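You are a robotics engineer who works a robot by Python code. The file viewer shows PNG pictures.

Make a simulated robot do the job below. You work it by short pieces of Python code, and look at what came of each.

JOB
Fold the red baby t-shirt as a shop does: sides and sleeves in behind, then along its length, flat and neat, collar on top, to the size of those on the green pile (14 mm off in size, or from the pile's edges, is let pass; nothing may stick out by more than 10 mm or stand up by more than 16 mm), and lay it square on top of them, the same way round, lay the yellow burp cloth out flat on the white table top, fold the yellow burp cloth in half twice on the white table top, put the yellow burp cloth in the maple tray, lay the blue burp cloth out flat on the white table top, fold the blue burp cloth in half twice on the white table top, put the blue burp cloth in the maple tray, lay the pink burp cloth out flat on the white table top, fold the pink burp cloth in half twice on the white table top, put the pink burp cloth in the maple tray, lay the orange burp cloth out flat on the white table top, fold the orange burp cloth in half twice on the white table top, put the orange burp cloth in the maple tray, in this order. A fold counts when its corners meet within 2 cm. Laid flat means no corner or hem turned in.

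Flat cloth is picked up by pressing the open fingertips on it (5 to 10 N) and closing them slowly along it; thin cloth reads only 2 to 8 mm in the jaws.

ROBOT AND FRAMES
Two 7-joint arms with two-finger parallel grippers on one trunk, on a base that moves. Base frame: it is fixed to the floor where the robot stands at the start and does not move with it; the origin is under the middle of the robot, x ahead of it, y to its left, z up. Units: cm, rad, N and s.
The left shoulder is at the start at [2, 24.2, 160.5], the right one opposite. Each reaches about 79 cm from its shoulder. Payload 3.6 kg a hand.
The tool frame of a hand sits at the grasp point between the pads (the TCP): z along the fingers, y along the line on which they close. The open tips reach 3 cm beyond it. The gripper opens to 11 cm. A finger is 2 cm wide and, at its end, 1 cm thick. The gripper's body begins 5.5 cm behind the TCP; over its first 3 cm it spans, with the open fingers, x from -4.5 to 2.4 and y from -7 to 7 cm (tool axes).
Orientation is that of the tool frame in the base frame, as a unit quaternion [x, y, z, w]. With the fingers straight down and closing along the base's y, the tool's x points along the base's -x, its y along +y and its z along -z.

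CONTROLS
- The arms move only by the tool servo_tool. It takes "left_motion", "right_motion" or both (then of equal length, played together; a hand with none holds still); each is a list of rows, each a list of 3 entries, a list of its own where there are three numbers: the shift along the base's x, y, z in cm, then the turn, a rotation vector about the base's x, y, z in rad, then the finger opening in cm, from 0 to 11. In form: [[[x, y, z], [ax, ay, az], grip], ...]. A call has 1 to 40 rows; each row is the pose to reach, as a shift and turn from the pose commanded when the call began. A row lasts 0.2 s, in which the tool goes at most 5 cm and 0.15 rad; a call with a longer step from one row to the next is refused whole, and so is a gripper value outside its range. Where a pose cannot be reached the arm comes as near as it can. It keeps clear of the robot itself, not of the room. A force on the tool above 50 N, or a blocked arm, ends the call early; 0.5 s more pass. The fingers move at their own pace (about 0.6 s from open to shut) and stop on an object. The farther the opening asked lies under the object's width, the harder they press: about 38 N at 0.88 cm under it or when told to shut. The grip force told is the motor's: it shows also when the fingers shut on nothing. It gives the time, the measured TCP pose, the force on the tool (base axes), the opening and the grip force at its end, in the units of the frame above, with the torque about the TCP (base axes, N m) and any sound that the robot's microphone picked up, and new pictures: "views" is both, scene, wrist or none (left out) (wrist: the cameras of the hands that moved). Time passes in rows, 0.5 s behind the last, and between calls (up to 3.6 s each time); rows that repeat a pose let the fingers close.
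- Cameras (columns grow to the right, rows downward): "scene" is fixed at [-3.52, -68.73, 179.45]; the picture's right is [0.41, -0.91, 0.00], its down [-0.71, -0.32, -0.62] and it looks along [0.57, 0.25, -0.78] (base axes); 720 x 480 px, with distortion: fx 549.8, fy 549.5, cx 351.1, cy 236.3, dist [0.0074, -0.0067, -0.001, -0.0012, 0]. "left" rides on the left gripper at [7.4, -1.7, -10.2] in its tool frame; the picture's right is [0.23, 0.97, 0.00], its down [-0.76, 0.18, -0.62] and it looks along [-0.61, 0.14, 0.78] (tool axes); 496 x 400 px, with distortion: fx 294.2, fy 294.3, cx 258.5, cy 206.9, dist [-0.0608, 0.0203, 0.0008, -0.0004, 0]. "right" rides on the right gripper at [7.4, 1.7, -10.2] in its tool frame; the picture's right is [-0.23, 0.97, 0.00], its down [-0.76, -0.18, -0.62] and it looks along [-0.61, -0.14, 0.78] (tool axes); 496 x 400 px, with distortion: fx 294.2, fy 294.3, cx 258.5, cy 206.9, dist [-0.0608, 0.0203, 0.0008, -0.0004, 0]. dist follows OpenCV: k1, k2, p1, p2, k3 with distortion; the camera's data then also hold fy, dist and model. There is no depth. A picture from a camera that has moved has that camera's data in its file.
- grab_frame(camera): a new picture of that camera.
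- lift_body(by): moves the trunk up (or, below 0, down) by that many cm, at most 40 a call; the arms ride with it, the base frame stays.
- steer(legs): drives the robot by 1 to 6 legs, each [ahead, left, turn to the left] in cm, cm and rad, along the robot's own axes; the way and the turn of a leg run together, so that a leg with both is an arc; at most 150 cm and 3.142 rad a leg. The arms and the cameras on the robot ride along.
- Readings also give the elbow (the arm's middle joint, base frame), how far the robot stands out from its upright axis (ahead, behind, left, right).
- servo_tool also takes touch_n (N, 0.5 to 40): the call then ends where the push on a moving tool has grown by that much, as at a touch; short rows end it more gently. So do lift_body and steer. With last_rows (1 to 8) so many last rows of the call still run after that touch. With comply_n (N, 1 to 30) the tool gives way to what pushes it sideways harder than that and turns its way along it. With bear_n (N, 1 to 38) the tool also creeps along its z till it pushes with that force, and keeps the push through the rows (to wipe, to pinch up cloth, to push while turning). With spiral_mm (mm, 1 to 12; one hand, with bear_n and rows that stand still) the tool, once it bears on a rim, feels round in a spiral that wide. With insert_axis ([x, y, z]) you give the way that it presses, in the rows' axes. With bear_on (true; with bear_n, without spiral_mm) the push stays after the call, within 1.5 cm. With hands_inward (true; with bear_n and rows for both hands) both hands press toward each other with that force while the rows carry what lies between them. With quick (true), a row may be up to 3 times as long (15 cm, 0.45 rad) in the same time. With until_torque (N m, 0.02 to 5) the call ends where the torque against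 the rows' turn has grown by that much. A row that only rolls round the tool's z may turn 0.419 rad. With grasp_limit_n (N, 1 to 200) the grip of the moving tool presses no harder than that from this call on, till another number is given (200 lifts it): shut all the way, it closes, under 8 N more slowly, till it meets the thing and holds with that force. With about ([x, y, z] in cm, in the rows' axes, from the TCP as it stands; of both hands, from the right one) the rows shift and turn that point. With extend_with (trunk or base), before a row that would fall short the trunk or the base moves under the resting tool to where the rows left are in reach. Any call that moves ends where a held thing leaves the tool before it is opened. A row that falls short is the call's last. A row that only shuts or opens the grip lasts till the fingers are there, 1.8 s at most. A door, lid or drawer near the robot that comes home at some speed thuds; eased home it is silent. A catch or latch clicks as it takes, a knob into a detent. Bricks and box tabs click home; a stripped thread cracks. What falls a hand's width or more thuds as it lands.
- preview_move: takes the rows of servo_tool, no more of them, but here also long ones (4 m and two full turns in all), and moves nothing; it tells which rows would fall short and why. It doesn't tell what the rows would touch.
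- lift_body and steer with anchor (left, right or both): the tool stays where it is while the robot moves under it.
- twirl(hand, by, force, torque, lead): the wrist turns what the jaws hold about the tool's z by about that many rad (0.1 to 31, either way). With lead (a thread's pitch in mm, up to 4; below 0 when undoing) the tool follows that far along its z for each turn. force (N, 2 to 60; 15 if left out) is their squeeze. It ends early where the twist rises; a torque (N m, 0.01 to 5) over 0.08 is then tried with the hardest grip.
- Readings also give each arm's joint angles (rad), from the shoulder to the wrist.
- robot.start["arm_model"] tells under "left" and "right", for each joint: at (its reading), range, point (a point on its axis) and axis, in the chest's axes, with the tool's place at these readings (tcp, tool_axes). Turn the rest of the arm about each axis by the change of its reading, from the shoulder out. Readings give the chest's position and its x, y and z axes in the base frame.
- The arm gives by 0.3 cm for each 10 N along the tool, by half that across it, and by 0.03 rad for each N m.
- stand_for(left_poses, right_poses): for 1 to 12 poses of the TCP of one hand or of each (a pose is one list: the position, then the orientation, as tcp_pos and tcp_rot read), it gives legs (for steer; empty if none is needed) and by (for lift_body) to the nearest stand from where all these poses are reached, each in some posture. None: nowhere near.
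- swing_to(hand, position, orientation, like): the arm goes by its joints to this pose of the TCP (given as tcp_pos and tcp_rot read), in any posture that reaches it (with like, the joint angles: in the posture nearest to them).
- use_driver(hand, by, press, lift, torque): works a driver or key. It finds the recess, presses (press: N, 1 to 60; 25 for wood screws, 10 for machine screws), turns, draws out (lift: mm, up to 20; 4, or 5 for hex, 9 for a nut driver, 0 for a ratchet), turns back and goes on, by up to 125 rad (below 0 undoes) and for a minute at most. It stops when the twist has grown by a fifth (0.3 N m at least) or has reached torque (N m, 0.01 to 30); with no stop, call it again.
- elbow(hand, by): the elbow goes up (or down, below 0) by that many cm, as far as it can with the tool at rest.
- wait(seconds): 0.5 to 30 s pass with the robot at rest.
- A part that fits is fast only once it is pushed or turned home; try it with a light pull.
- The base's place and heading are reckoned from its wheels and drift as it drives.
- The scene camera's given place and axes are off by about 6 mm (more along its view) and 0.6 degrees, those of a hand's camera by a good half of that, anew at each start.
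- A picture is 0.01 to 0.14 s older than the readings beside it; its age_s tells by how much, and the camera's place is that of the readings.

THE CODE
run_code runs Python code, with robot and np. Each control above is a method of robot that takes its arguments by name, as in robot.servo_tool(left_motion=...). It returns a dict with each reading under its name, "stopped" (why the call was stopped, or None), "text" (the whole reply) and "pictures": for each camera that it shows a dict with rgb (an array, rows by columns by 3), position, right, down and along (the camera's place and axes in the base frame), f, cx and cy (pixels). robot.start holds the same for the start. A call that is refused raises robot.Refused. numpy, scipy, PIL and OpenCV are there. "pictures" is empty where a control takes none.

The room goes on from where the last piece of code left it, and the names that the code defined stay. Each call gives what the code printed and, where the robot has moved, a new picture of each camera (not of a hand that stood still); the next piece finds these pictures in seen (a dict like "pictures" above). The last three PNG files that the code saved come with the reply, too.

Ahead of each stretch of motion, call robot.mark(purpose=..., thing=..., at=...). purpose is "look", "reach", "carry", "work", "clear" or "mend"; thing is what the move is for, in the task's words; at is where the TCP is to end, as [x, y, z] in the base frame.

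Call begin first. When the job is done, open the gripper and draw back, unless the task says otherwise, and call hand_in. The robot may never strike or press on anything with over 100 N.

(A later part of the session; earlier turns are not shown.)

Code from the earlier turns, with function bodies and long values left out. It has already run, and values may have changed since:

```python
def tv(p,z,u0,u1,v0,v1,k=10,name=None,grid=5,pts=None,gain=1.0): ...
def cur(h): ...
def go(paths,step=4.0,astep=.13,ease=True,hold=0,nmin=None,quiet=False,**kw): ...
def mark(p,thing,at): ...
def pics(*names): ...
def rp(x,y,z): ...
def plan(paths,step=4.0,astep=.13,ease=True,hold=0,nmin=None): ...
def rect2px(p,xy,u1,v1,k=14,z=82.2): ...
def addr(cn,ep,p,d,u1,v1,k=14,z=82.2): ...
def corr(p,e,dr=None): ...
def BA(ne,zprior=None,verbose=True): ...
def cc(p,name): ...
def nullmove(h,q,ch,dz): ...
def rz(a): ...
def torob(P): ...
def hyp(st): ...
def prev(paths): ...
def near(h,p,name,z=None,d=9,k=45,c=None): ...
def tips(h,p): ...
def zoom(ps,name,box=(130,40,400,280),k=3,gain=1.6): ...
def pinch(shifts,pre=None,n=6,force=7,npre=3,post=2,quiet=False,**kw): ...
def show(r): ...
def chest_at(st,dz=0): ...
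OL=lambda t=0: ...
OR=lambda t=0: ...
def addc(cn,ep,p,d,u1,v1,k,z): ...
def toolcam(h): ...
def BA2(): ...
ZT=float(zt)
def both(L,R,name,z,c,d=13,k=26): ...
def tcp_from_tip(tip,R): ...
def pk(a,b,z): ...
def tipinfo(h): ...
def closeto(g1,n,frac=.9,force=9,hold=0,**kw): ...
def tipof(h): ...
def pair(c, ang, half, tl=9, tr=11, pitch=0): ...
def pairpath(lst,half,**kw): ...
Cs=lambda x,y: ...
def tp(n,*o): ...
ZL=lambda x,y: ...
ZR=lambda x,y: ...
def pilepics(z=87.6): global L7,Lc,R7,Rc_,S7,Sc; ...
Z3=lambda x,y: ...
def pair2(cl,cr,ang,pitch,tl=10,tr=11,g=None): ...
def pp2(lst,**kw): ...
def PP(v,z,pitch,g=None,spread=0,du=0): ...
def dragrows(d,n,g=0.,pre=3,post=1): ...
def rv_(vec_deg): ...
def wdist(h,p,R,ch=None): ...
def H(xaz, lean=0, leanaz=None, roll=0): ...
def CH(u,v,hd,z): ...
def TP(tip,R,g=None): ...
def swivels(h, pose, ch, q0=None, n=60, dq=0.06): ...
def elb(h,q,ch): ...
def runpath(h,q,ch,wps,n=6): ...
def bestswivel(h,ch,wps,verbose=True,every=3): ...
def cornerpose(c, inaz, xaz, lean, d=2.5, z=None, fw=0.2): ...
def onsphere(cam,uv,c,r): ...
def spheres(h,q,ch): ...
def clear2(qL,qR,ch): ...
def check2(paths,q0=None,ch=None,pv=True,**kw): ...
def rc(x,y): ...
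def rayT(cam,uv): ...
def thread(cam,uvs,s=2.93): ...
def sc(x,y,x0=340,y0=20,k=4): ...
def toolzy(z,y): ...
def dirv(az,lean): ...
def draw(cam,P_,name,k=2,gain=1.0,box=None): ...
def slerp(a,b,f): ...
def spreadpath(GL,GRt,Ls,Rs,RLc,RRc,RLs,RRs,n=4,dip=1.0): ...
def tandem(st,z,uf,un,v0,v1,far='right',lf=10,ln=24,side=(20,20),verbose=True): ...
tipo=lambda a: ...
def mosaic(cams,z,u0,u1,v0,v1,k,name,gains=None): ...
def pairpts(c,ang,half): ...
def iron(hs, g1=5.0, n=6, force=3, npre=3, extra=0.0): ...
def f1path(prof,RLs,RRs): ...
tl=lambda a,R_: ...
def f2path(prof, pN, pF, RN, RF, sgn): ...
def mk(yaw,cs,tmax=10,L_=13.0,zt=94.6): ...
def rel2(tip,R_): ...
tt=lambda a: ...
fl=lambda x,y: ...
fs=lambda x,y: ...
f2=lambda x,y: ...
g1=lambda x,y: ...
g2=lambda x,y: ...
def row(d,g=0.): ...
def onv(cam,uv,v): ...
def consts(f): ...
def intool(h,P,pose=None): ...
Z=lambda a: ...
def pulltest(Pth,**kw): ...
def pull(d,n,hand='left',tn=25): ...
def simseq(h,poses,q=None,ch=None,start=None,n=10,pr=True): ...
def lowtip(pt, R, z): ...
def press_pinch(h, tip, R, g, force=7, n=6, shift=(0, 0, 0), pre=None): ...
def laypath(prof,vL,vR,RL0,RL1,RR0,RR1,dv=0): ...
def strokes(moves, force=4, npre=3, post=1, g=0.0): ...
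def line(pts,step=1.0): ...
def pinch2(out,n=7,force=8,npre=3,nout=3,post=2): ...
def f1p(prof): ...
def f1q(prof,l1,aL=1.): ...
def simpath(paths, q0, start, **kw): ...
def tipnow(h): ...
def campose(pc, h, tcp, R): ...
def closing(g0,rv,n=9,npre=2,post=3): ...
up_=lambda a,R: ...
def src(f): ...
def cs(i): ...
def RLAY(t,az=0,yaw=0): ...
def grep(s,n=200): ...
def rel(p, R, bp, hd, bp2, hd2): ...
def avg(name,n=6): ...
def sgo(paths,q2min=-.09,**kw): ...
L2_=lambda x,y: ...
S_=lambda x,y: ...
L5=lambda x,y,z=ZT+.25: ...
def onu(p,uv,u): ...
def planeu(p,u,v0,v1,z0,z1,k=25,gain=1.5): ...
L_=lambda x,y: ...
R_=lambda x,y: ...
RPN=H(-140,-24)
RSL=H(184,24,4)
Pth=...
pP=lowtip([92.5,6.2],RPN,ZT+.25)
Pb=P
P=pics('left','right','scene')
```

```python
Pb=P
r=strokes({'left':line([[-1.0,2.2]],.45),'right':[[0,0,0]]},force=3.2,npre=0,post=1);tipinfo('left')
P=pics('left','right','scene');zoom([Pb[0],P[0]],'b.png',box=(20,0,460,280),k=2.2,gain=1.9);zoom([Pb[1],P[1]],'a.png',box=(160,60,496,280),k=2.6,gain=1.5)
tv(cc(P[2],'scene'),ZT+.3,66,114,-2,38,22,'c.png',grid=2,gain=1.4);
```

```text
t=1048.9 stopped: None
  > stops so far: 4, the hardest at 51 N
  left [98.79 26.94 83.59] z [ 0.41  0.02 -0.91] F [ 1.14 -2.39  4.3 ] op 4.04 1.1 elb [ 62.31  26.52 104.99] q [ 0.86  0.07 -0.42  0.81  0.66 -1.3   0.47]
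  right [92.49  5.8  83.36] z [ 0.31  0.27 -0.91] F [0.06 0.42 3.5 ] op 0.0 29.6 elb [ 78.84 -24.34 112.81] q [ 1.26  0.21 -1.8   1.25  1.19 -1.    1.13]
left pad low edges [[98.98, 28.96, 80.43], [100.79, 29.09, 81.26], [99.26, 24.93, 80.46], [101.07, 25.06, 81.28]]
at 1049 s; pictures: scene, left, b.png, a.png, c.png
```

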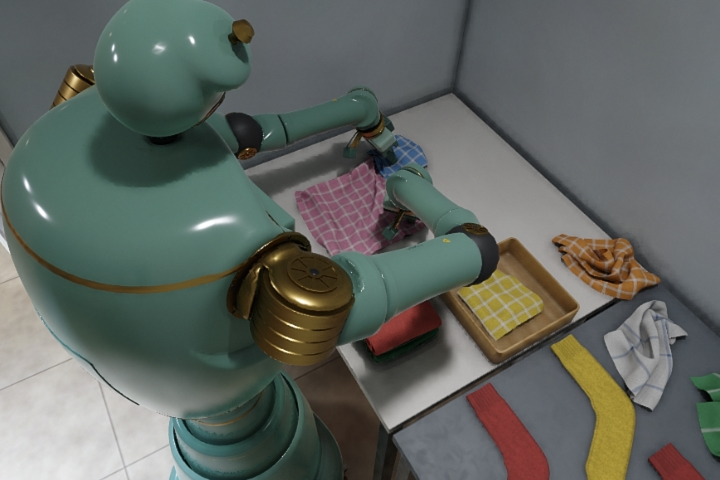

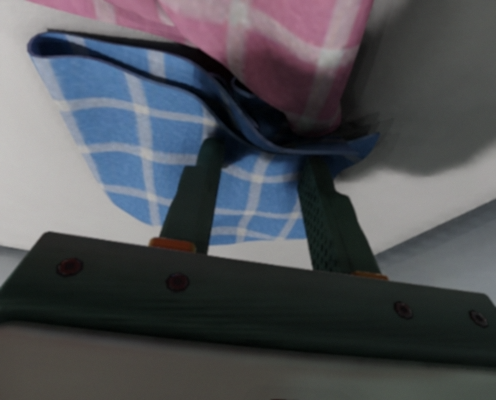

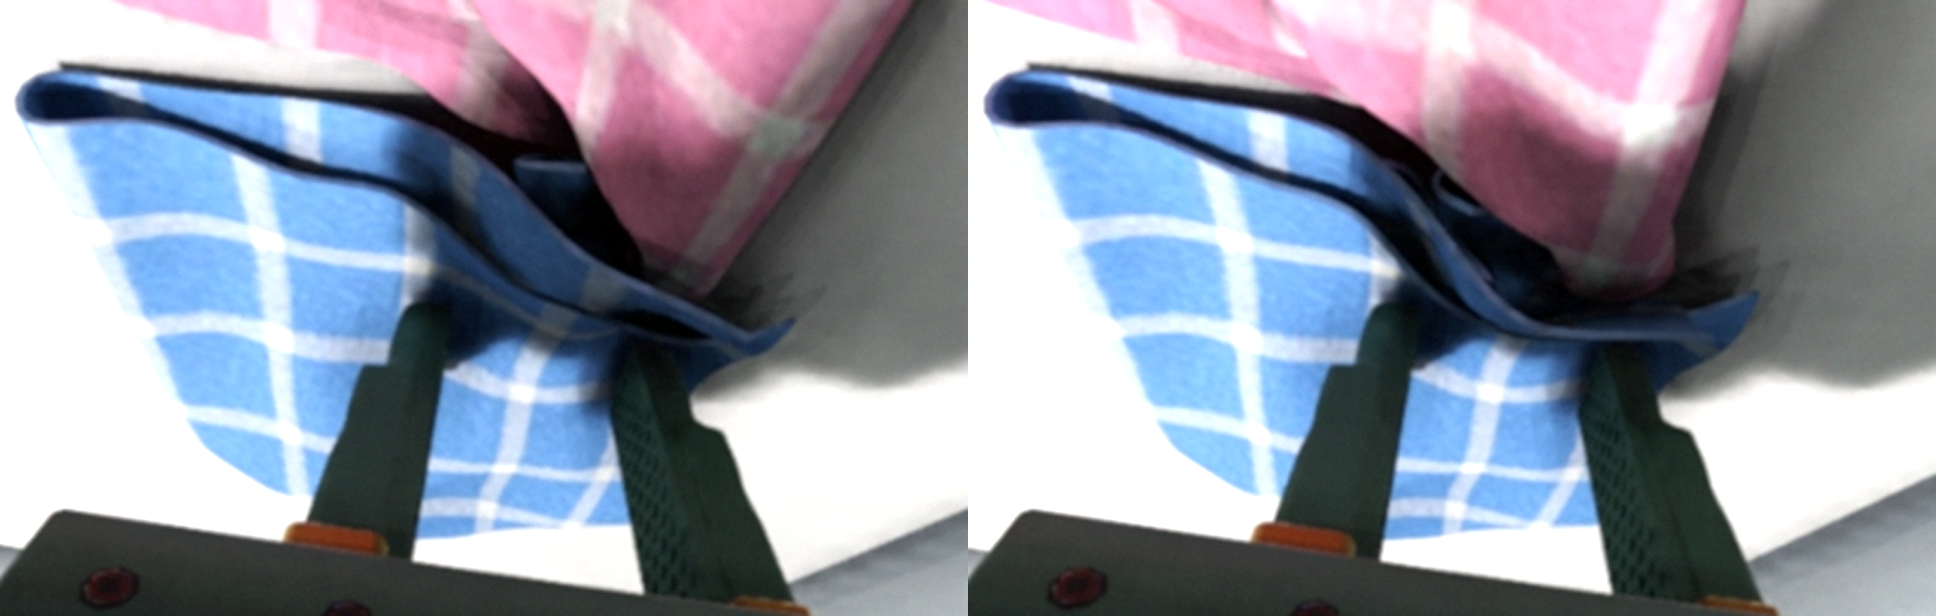

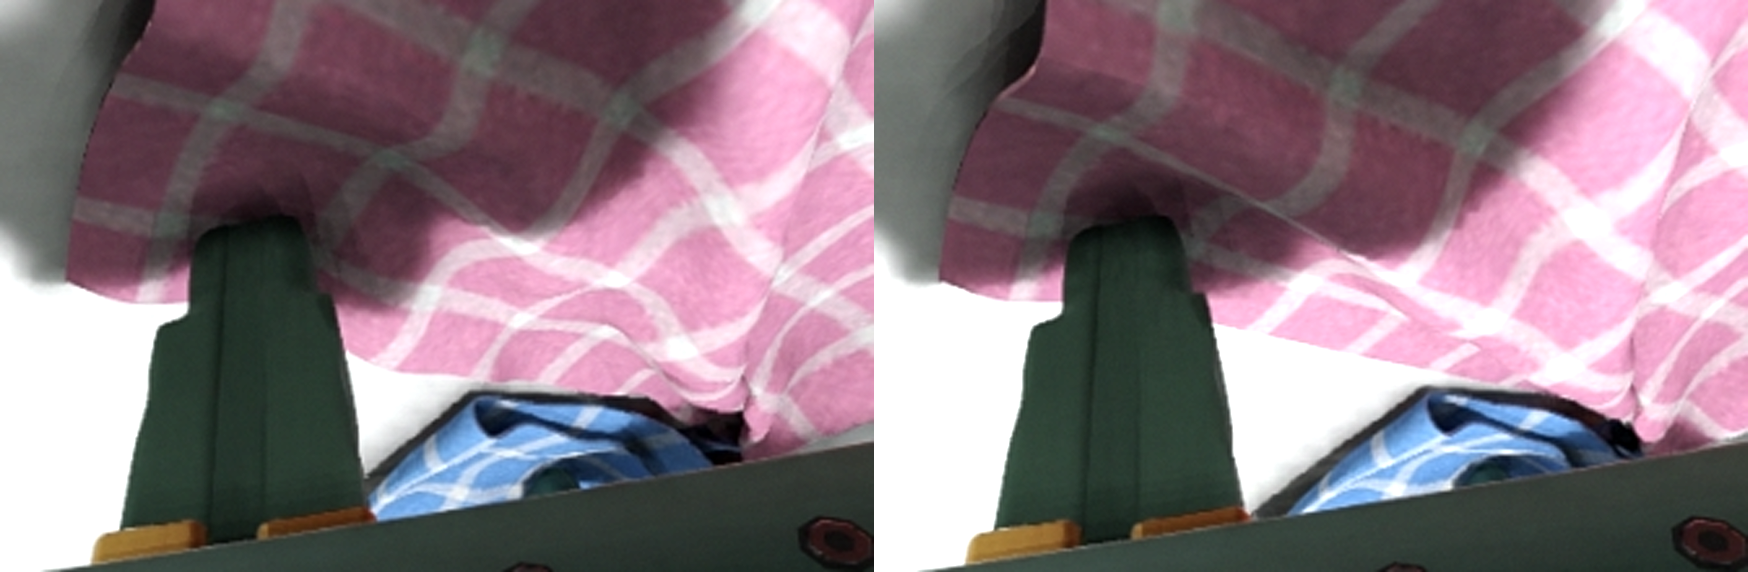

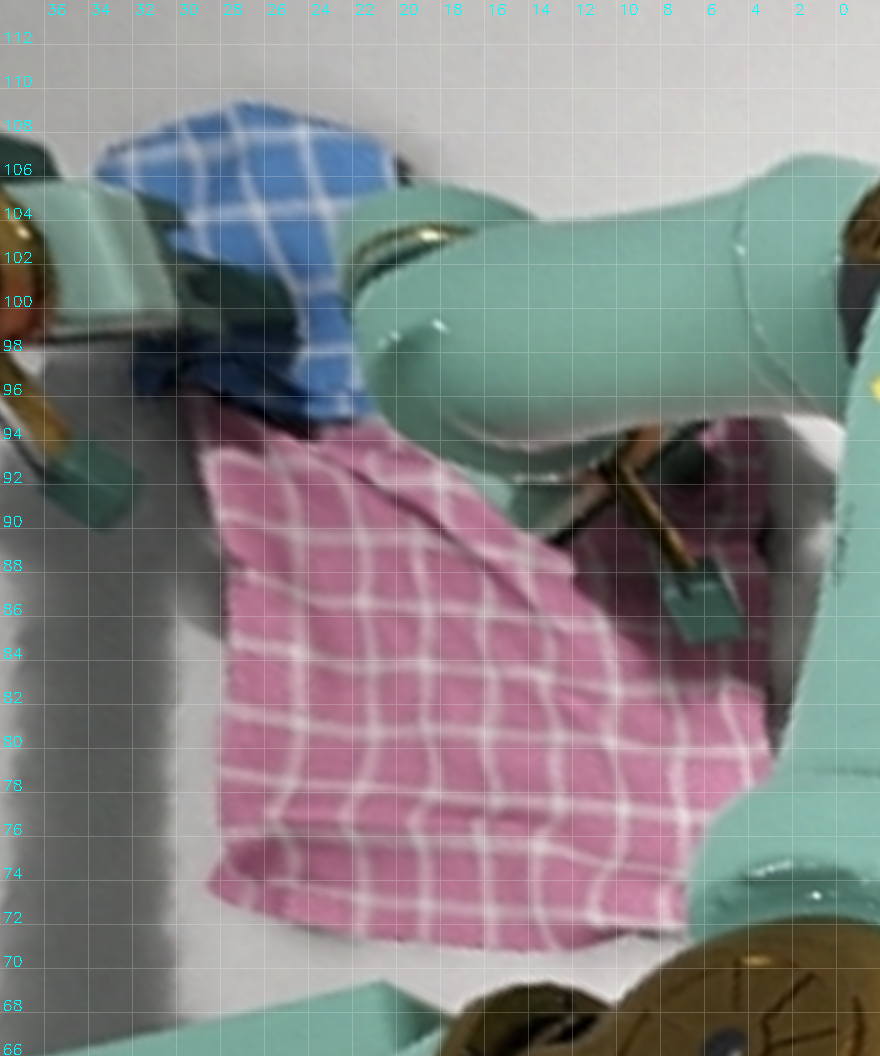

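```python
t=tipnow('left');RNL=H(140,8,-40)
Pth={'left':[TP(t+[-.2,-.2,1.2],RSL,4),TP(t+[-1.5,0,5.5],RSL,4),TP([88,28,89],H(165,18,-10),2),TP([78,28.5,88],RNL,0)]}
check2(Pth,pv=False)
mark('work','pink burp cloth',[75,27,83.2])
r=sgo({'left':Pth['left'][:3]},step=2.6,quiet=True);PA=avg('left',3);PAc=cc(PA,'left')
r=sgo({'left':Pth['left'][3:]},step=3)
pb=avg('left',3);pl=cc(pb,'left');S=avg('scene',3);ps=cc(S,'scene')
mosaic([PAc,pl,ps],ZT+.3,68,112,8,38,18,'m.png',gains=[1.6,1.6,1.4]);zoom([PA,pb],'b.png',box=(0,0,496,280),k=2,gain=1.7)
```

```text
left q_end [ 0.42  0.36 -0.24  1.85  1.56 -2.52  0.48] elb [49.1 32.9 98.5] | arm max v 38.9, elbow min z 98.5, q2min 0.07 q4min 0.88 q6 -2.52..-1.38 err 0.0
  clearance 9.5 (14, 19) row 0
t=1053.1 stopped: None
  > stops so far: 4, the hardest at 51 N
  left [77.79 28.93 91.12] z [ 0.11 -0.08 -0.99] F [-0.02 -0.64 -0.3 ] op 0.02 29.2 elb [49.39 34.3  99.03] q [ 0.44  0.41 -0.29  1.85  1.57 -2.48  0.48]
  right [92.5   5.81 83.36] z [ 0.31  0.27 -0.91] F [-0.5 -0.5  3.7] op 0.0 30.0 elb [ 78.84 -24.34 112.81] q [ 1.26  0.21 -1.8   1.25  1.19 -1.    1.13]
at 1053 s; pictures: scene, left, m.png, b.png
```

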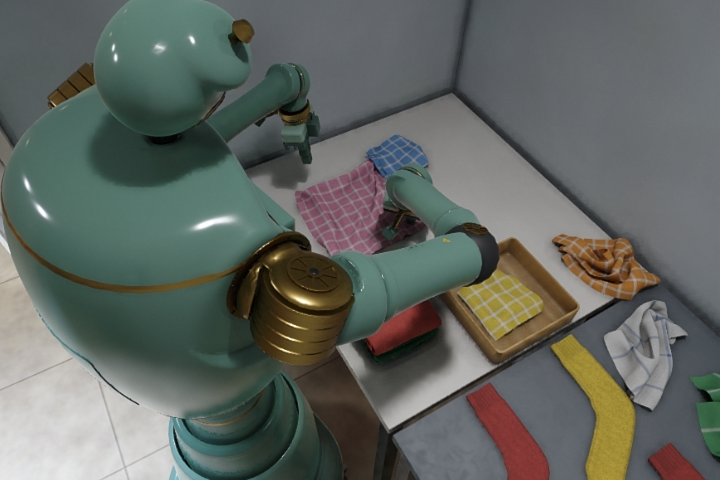

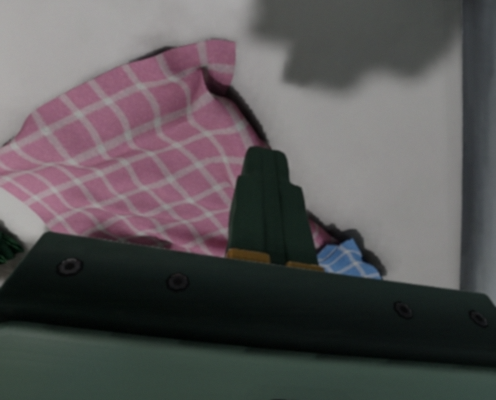

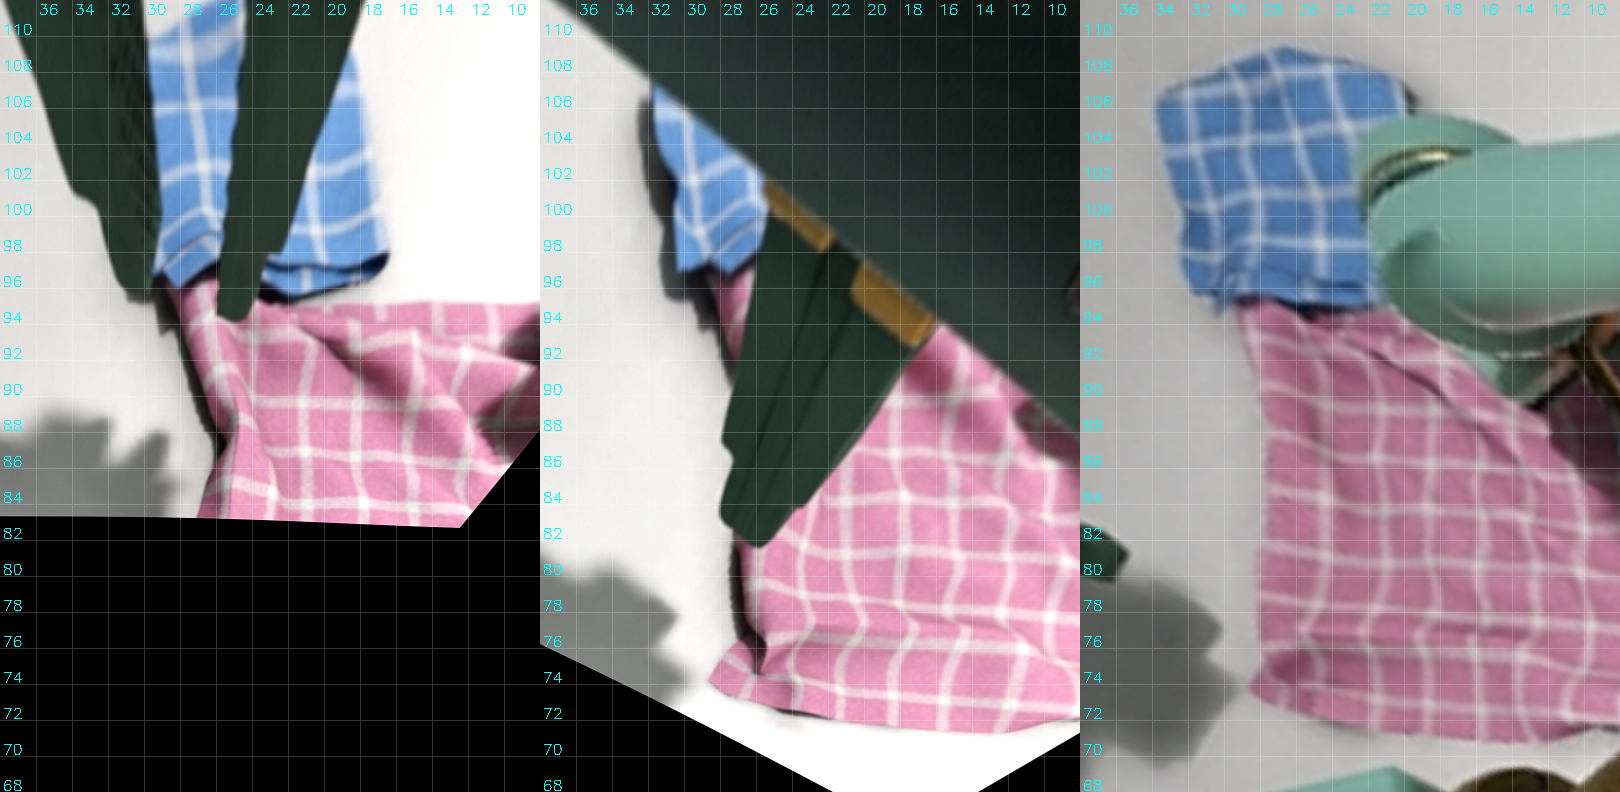

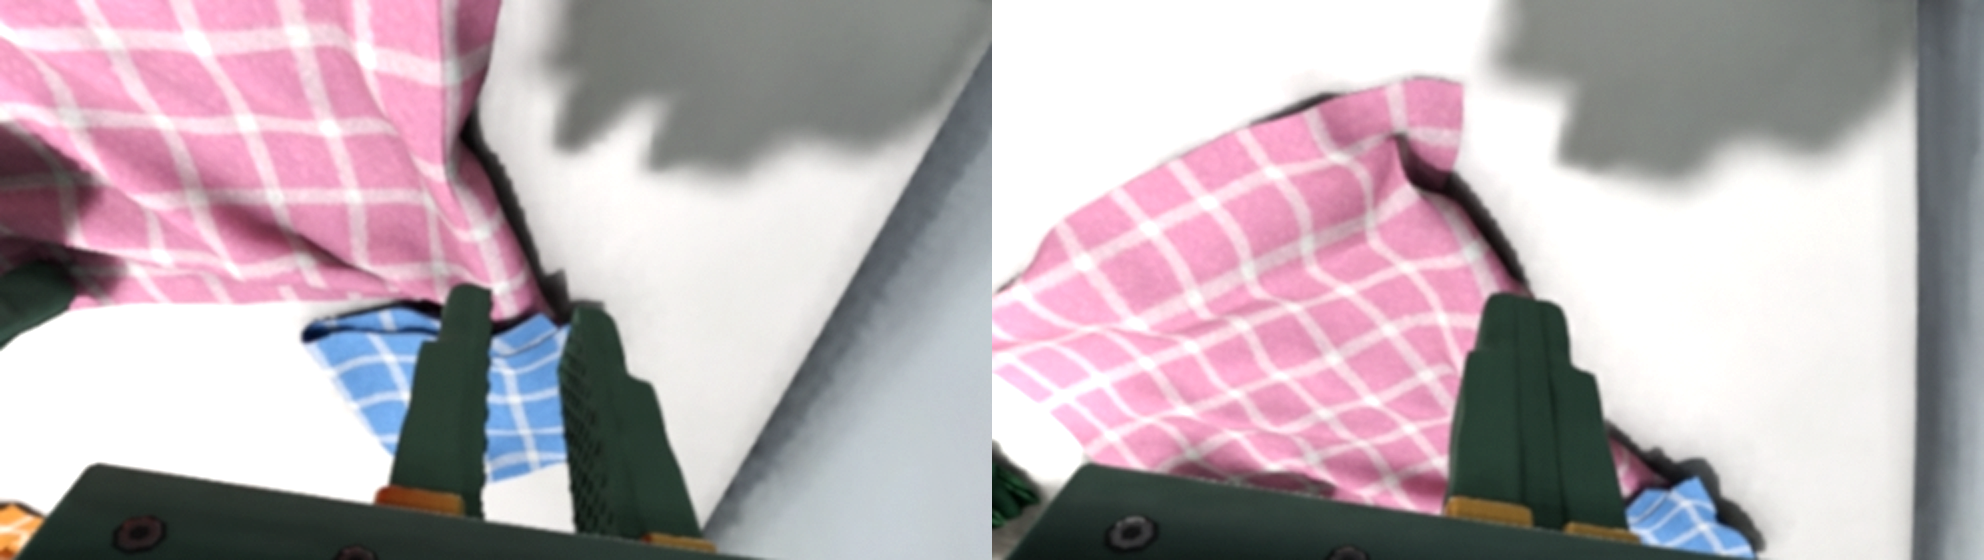

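```python
RNL=H(140,7,-40);pN=lowtip([74.7,27.0],RNL,ZT+.3)
r=sgo({'left':[TP(pN+[.3,.4,2.5],RNL,0),TP(pN,RNL,0)]},step=2.2,quiet=True)
mark('work','pink burp cloth',pN+[-2.2,2.4,3])
r=strokes({'left':line([[-2.2,2.4]],.5),'right':[[0,0,0]]},force=3.5,npre=3,post=1);tipinfo('left')
pb=avg('left',2);pl=cc(pb,'left');S=avg('scene',3);ps=cc(S,'scene');pa=pics('right')[0]
tv(ps,ZT+.3,66,112,-2,38,20,'c.png',grid=2,gain=1.4);zoom([pb,pa],'b.png',box=(0,0,496,280),k=2,gain=1.7)
```

```text
t=1057.2 stopped: None
  > stops so far: 4, the hardest at 51 N
  left [72.96 29.05 83.29] z [ 0.09 -0.08 -0.99] F [ 1.24 -0.33  4.9 ] op 0.02 29.0 elb [42.99 32.96 97.23] q [ 0.21  0.41 -0.26  1.85  1.26 -2.15  0.2 ]
  right [92.5   5.81 83.36] z [ 0.31  0.27 -0.91] F [-0.82  0.27  3.3 ] op 0.0 29.4 elb [ 78.84 -24.34 112.81] q [ 1.26  0.21 -1.8   1.25  1.19 -1.    1.13]
left pad low edges [[72.49, 29.46, 80.19], [74.01, 28.19, 80.43], [72.48, 29.45, 80.19], [74.0, 28.17, 80.43]]
at 1057 s; pictures: scene, left, c.png, b.png
```

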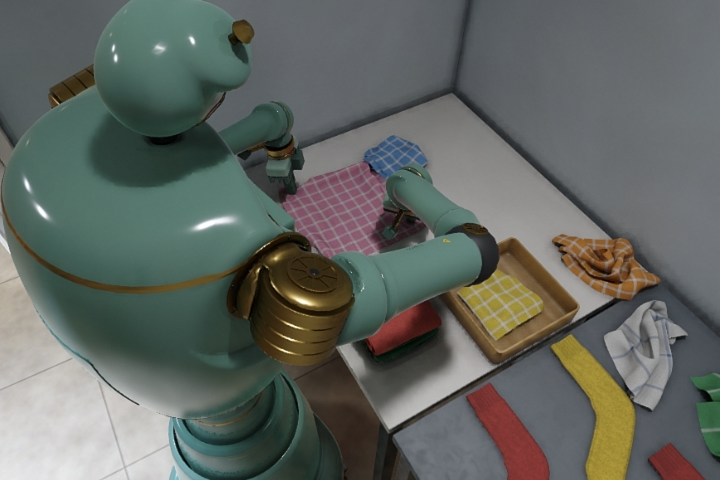

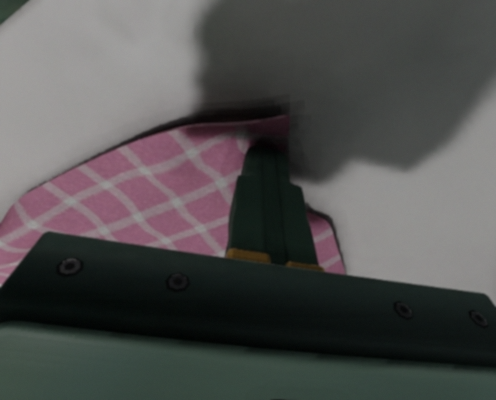

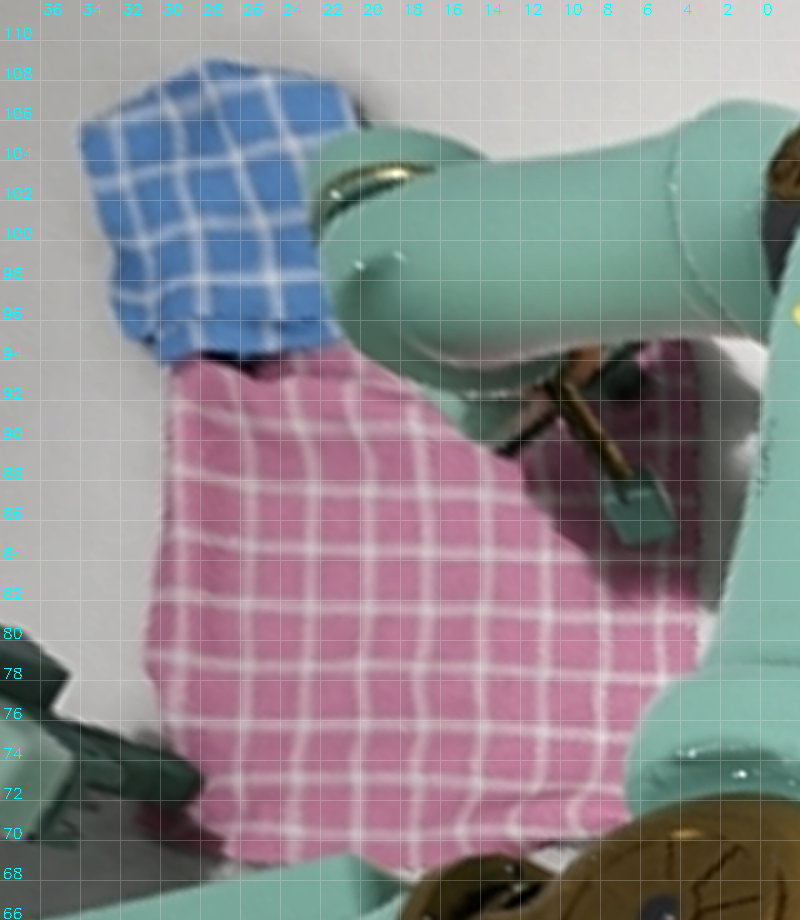

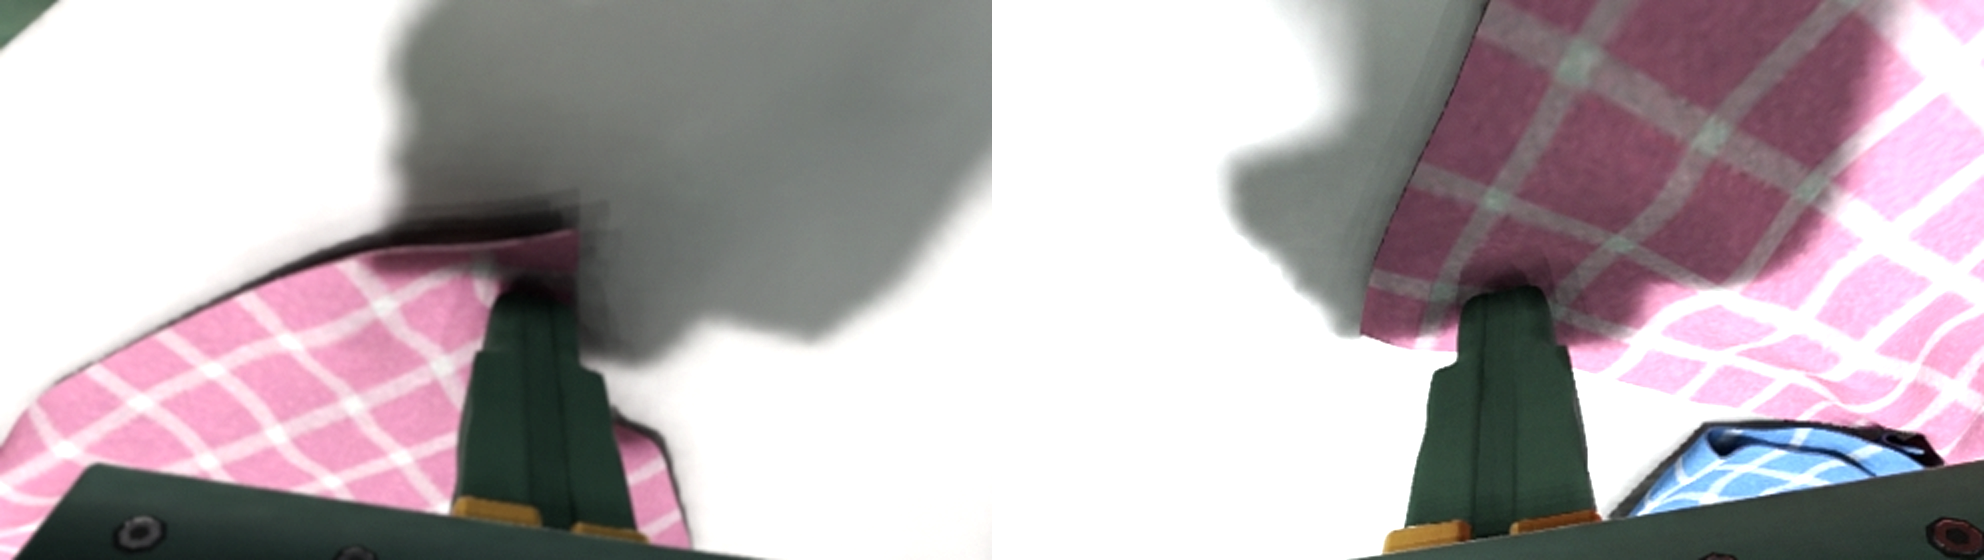

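```python
t=tipnow('right');RNR=H(-125,5,45)
Pth={'right':[TP(t+[-.3,-.3,1.2],RPN,0),TP(t+[-4,-1,6],RPN,0),TP([74,4.5,88],RNR,0)]}
mark('work','pink burp cloth',[71.5,5.5,83.2])
r=sgo(Pth,step=3)
pa=avg('right',3);pr=cc(pa,'right');S=avg('scene',3);ps=cc(S,'scene')
mosaic([pr,ps],ZT+.3,64,112,-4,38,18,'m.png',gains=[1.5,1.4]);zoom([pa],'b.png',box=(0,0,496,280),k=2.5,gain=1.5)
```

```text
t=1060.2 stopped: None
  > stops so far: 4, the hardest at 51 N
  left [72.97 29.06 83.28] z [ 0.09 -0.08 -0.99] F [ 0.41 -1.06  5.3 ] op 0.02 28.3 elb [42.81 32.84 97.05] q [ 0.21  0.41 -0.26  1.85  1.25 -2.15  0.19]
  right [73.66  4.61 90.7 ] z [ 0.06  0.06 -1.  ] F [-0.13 -0.84 -0.1 ] op 0.0 29.8 elb [ 80.09 -22.9  118.5 ] q [ 1.46  0.17 -1.89  1.84  1.63 -1.5   1.47]
at 1060 s; pictures: scene, right, m.png, b.png
```

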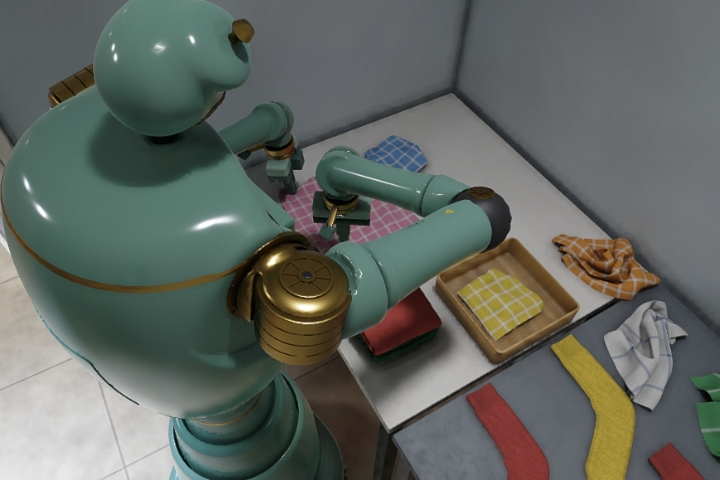

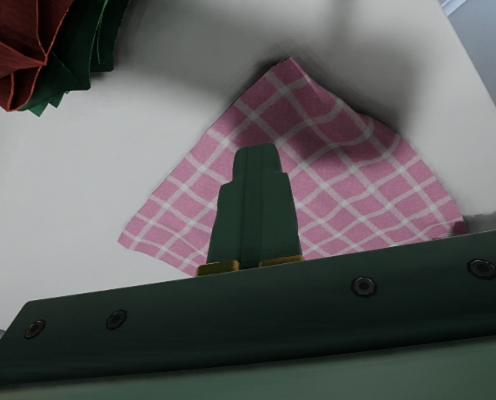

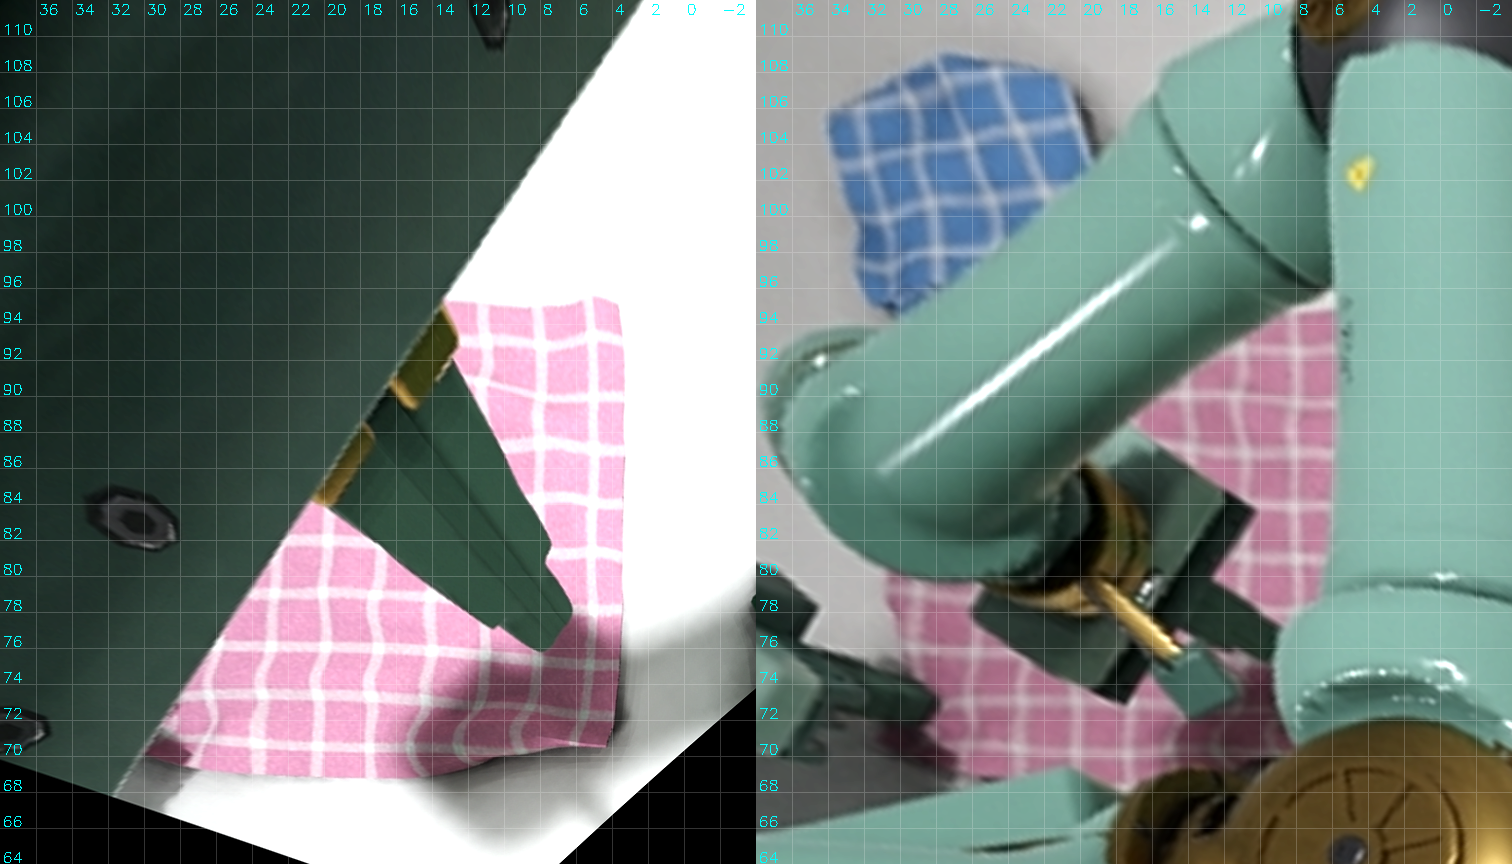

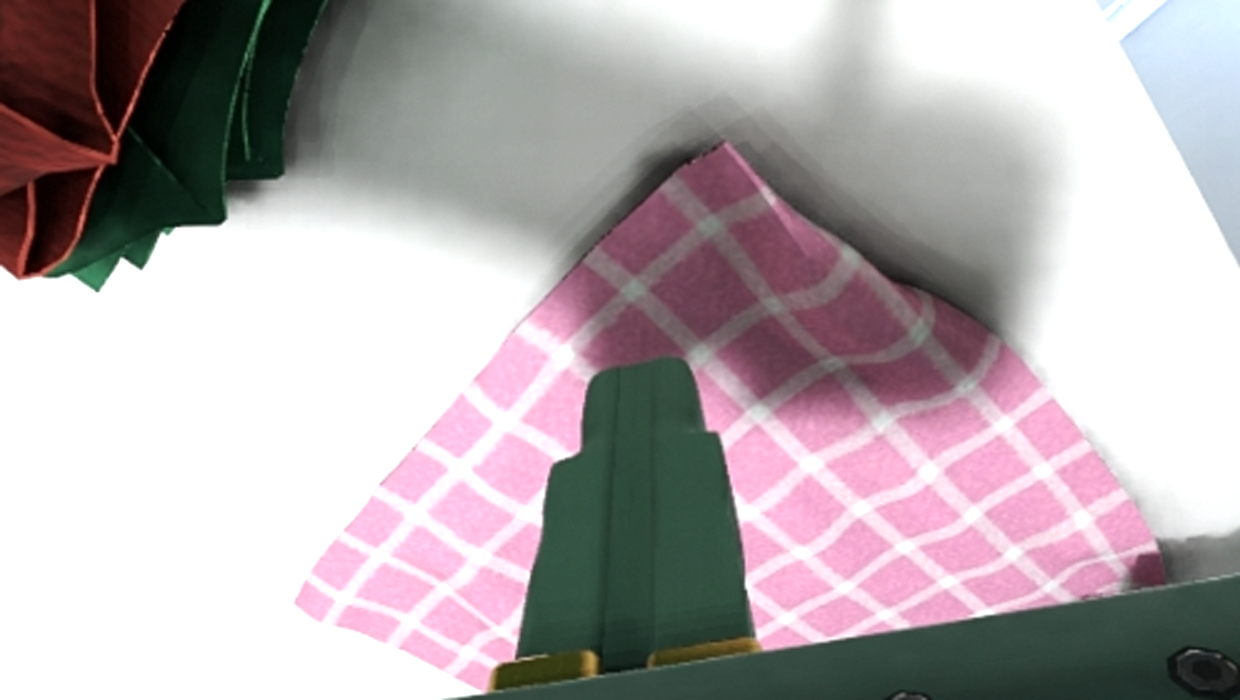

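```python
pa=avg('right',10);zoom([pa],'b.png',box=(240,35,390,150),k=10,gain=1.9)
```

```text
at 1060 s; pictures: b.png
```

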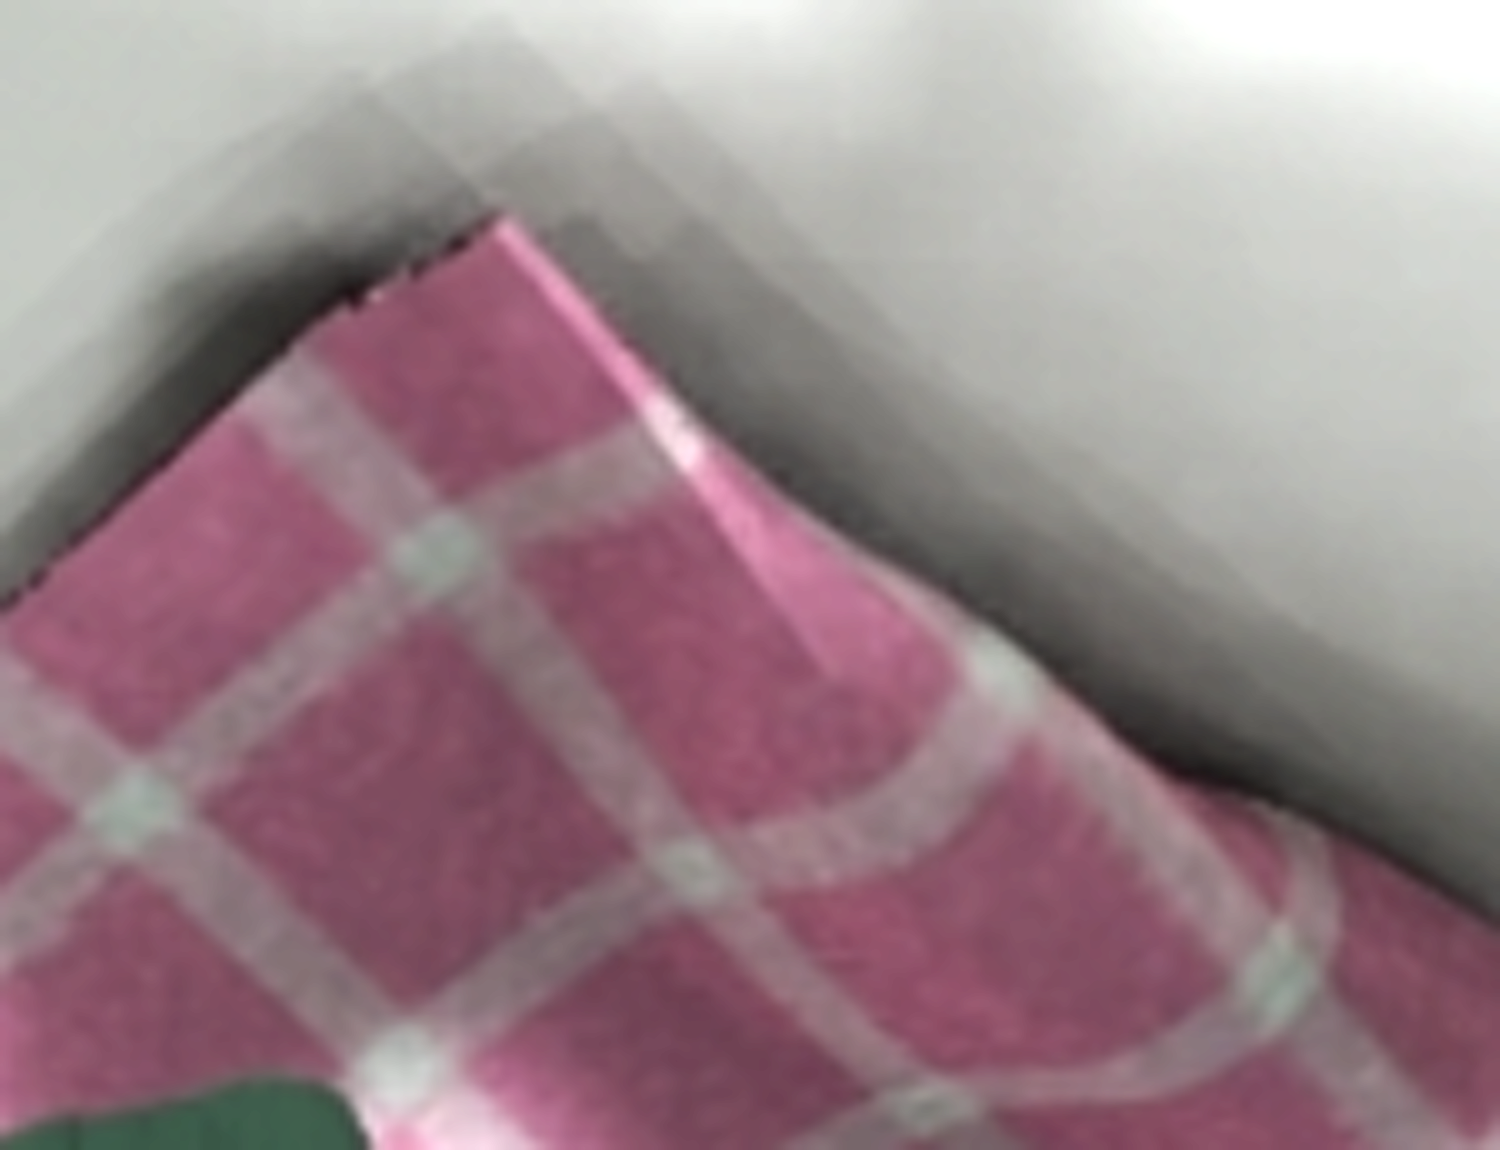

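```python
PR7=cc(pa,'right')
RNR2=H(-165,0)
Pth={'right':[TP([69.5,10,84],RNR2,0)]}
check2(Pth)
r=sgo(Pth,step=2.2)
pa=avg('right',8);pr=cc(pa,'right');zoom([pa],'b.png',box=(0,0,496,280),k=3,gain=1.9)
```

```text
8 rows: every row is in reach
  right q_end [ 1.38 -0.06 -1.93  1.59  1.7  -1.49  2.15] elb [ 77.8 -16.  115.8] | arm max v 17.9, elbow min z 115.8, q2min -0.06 q4min 1.59 q6 -1.51..-1.49 err 0.0
  clearance 4.5 (13, 19) row 7
t=1062.3 stopped: None
  > stops so far: 4, the hardest at 51 N
  left [72.97 29.06 83.28] z [ 0.09 -0.08 -0.99] F [ 1.29 -1.41  5.2 ] op 0.02 28.6 elb [42.81 32.84 97.05] q [ 0.21  0.41 -0.26  1.85  1.25 -2.15  0.19]
  right [69.58  9.83 87.02] z [-0.  0. -1.] F [-0.68  0.24  0.  ] op 0.0 29.7 elb [ 77.63 -15.88 115.64] q [ 1.38 -0.06 -1.93  1.6   1.7  -1.49  2.15]
at 1062 s; pictures: scene, right, b.png
```

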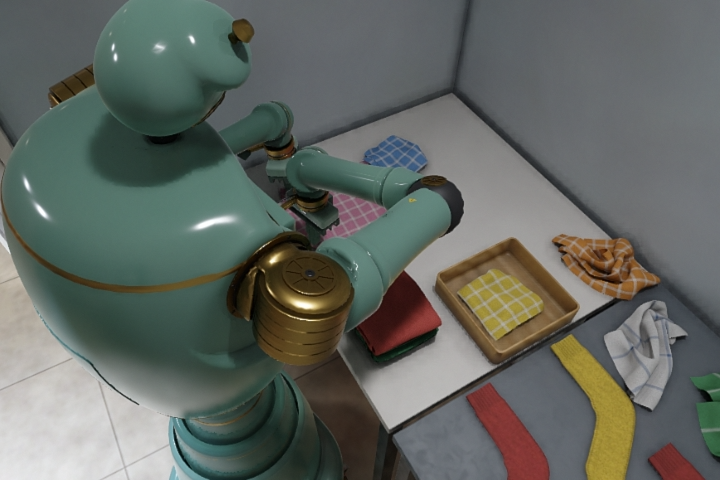

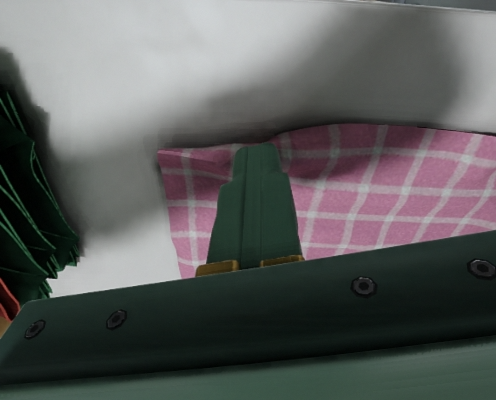

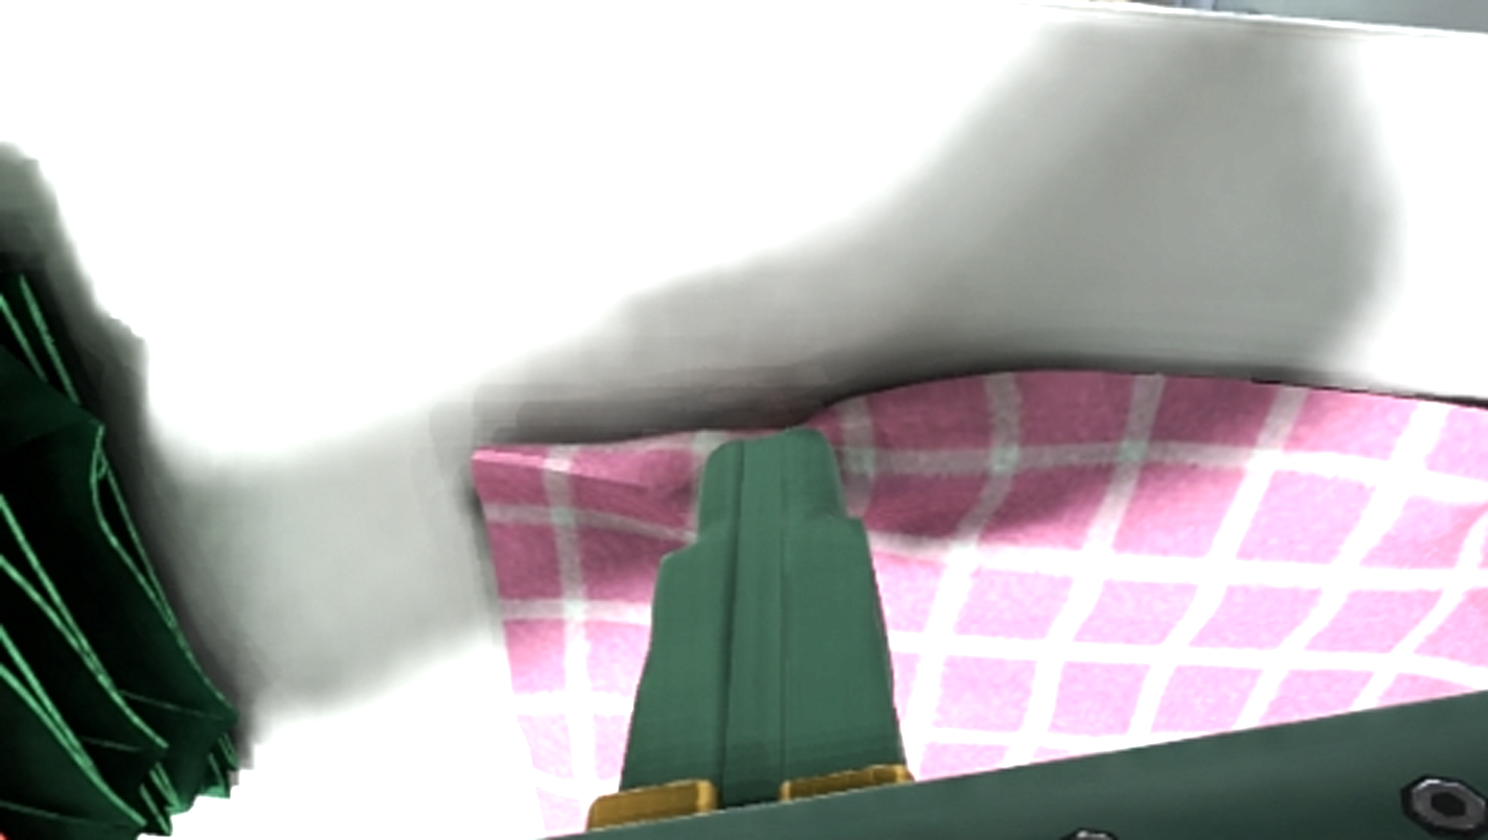

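```python
A_=lambda x,y:(PR7,(240+x/10,35+y/10));B_=lambda x,y:(pr,(x/3,y/3))
tp('crease end',A_(503,222),B_(473,460));tp('crease col1',A_(660,420),B_(560,468));tp('row2 col1',A_(437,555),B_(563,518));tp('row1 col2',A_(1000,675),B_(712,438));tp('row1 col3',A_(1278,980),B_(858,462));tp('edge col3',A_(1300,825),B_(855,400));tp('row3col1',A_(135,805),B_(573,610))
```

```text
crease end [70.35  4.07 81.54] [0.04, 0.04]
crease col1 [70.57  5.69 81.35] [0.06, 0.06]
row2 col1 [72.21  5.45 80.66] [0.01, 0.01]
row1 col2 [70.16  8.72 80.91] [0.04, 0.04]
row1 col3 [70.15 11.54 81.69] [0.01, 0.01]
edge col3 [69.5  11.53 80.33] [0.02, 0.02]
row3col1 [75.05  5.27 80.22] [0.01, 0.01]
at 1062 s; pictures: none, as the robot has not moved
```

```python
tv(pr,ZT+.3,64,78,0,20,50,'m.png',grid=1,gain=1.8)
for RI in (H(-90,8),H(-100,12,-70),H(-120,10,-80)):
    p0=lowtip([69.4,14.3],RI,ZT+.25)
    check2({'right':[TP(p0+[0,-1,2.5],RI,0),TP(p0,RI,0),TP(p0+[.7,-10,0],RI,0)]},step=2.2,pv=False)
```

```text
right q_end [ 1.28  0.04 -1.95  1.63  1.68 -1.63  0.86] elb [ 77.7 -19.4 112.8] | arm max v 21.1, elbow min z 112.1, q2min -0.27 q4min 1.20 q6 -1.70..-1.49 err 0.0
  clearance 2.3 (13, 15) row 12
  right q_end [ 1.31 -0.03 -2.01  1.61  1.7  -1.68  1.13] elb [ 77.4 -17.2 113.6] | arm max v 22.3, elbow min z 112.6, q2min -0.33 q4min 1.16 q6 -1.75..-1.49 err 0.0
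  clearance 2.1 (13, 15) row 10
  right q_end [ 1.32 -0.01 -2.01  1.62  1.71 -1.62  1.43] elb [ 77.7 -17.7 113.9] | arm max v 22.0, elbow min z 112.8, q2min -0.32 q4min 1.17 q6 -1.69..-1.50 err 0.0
  clearance 1.8 (13, 17) row 8
at 1062 s; pictures: m.png
```

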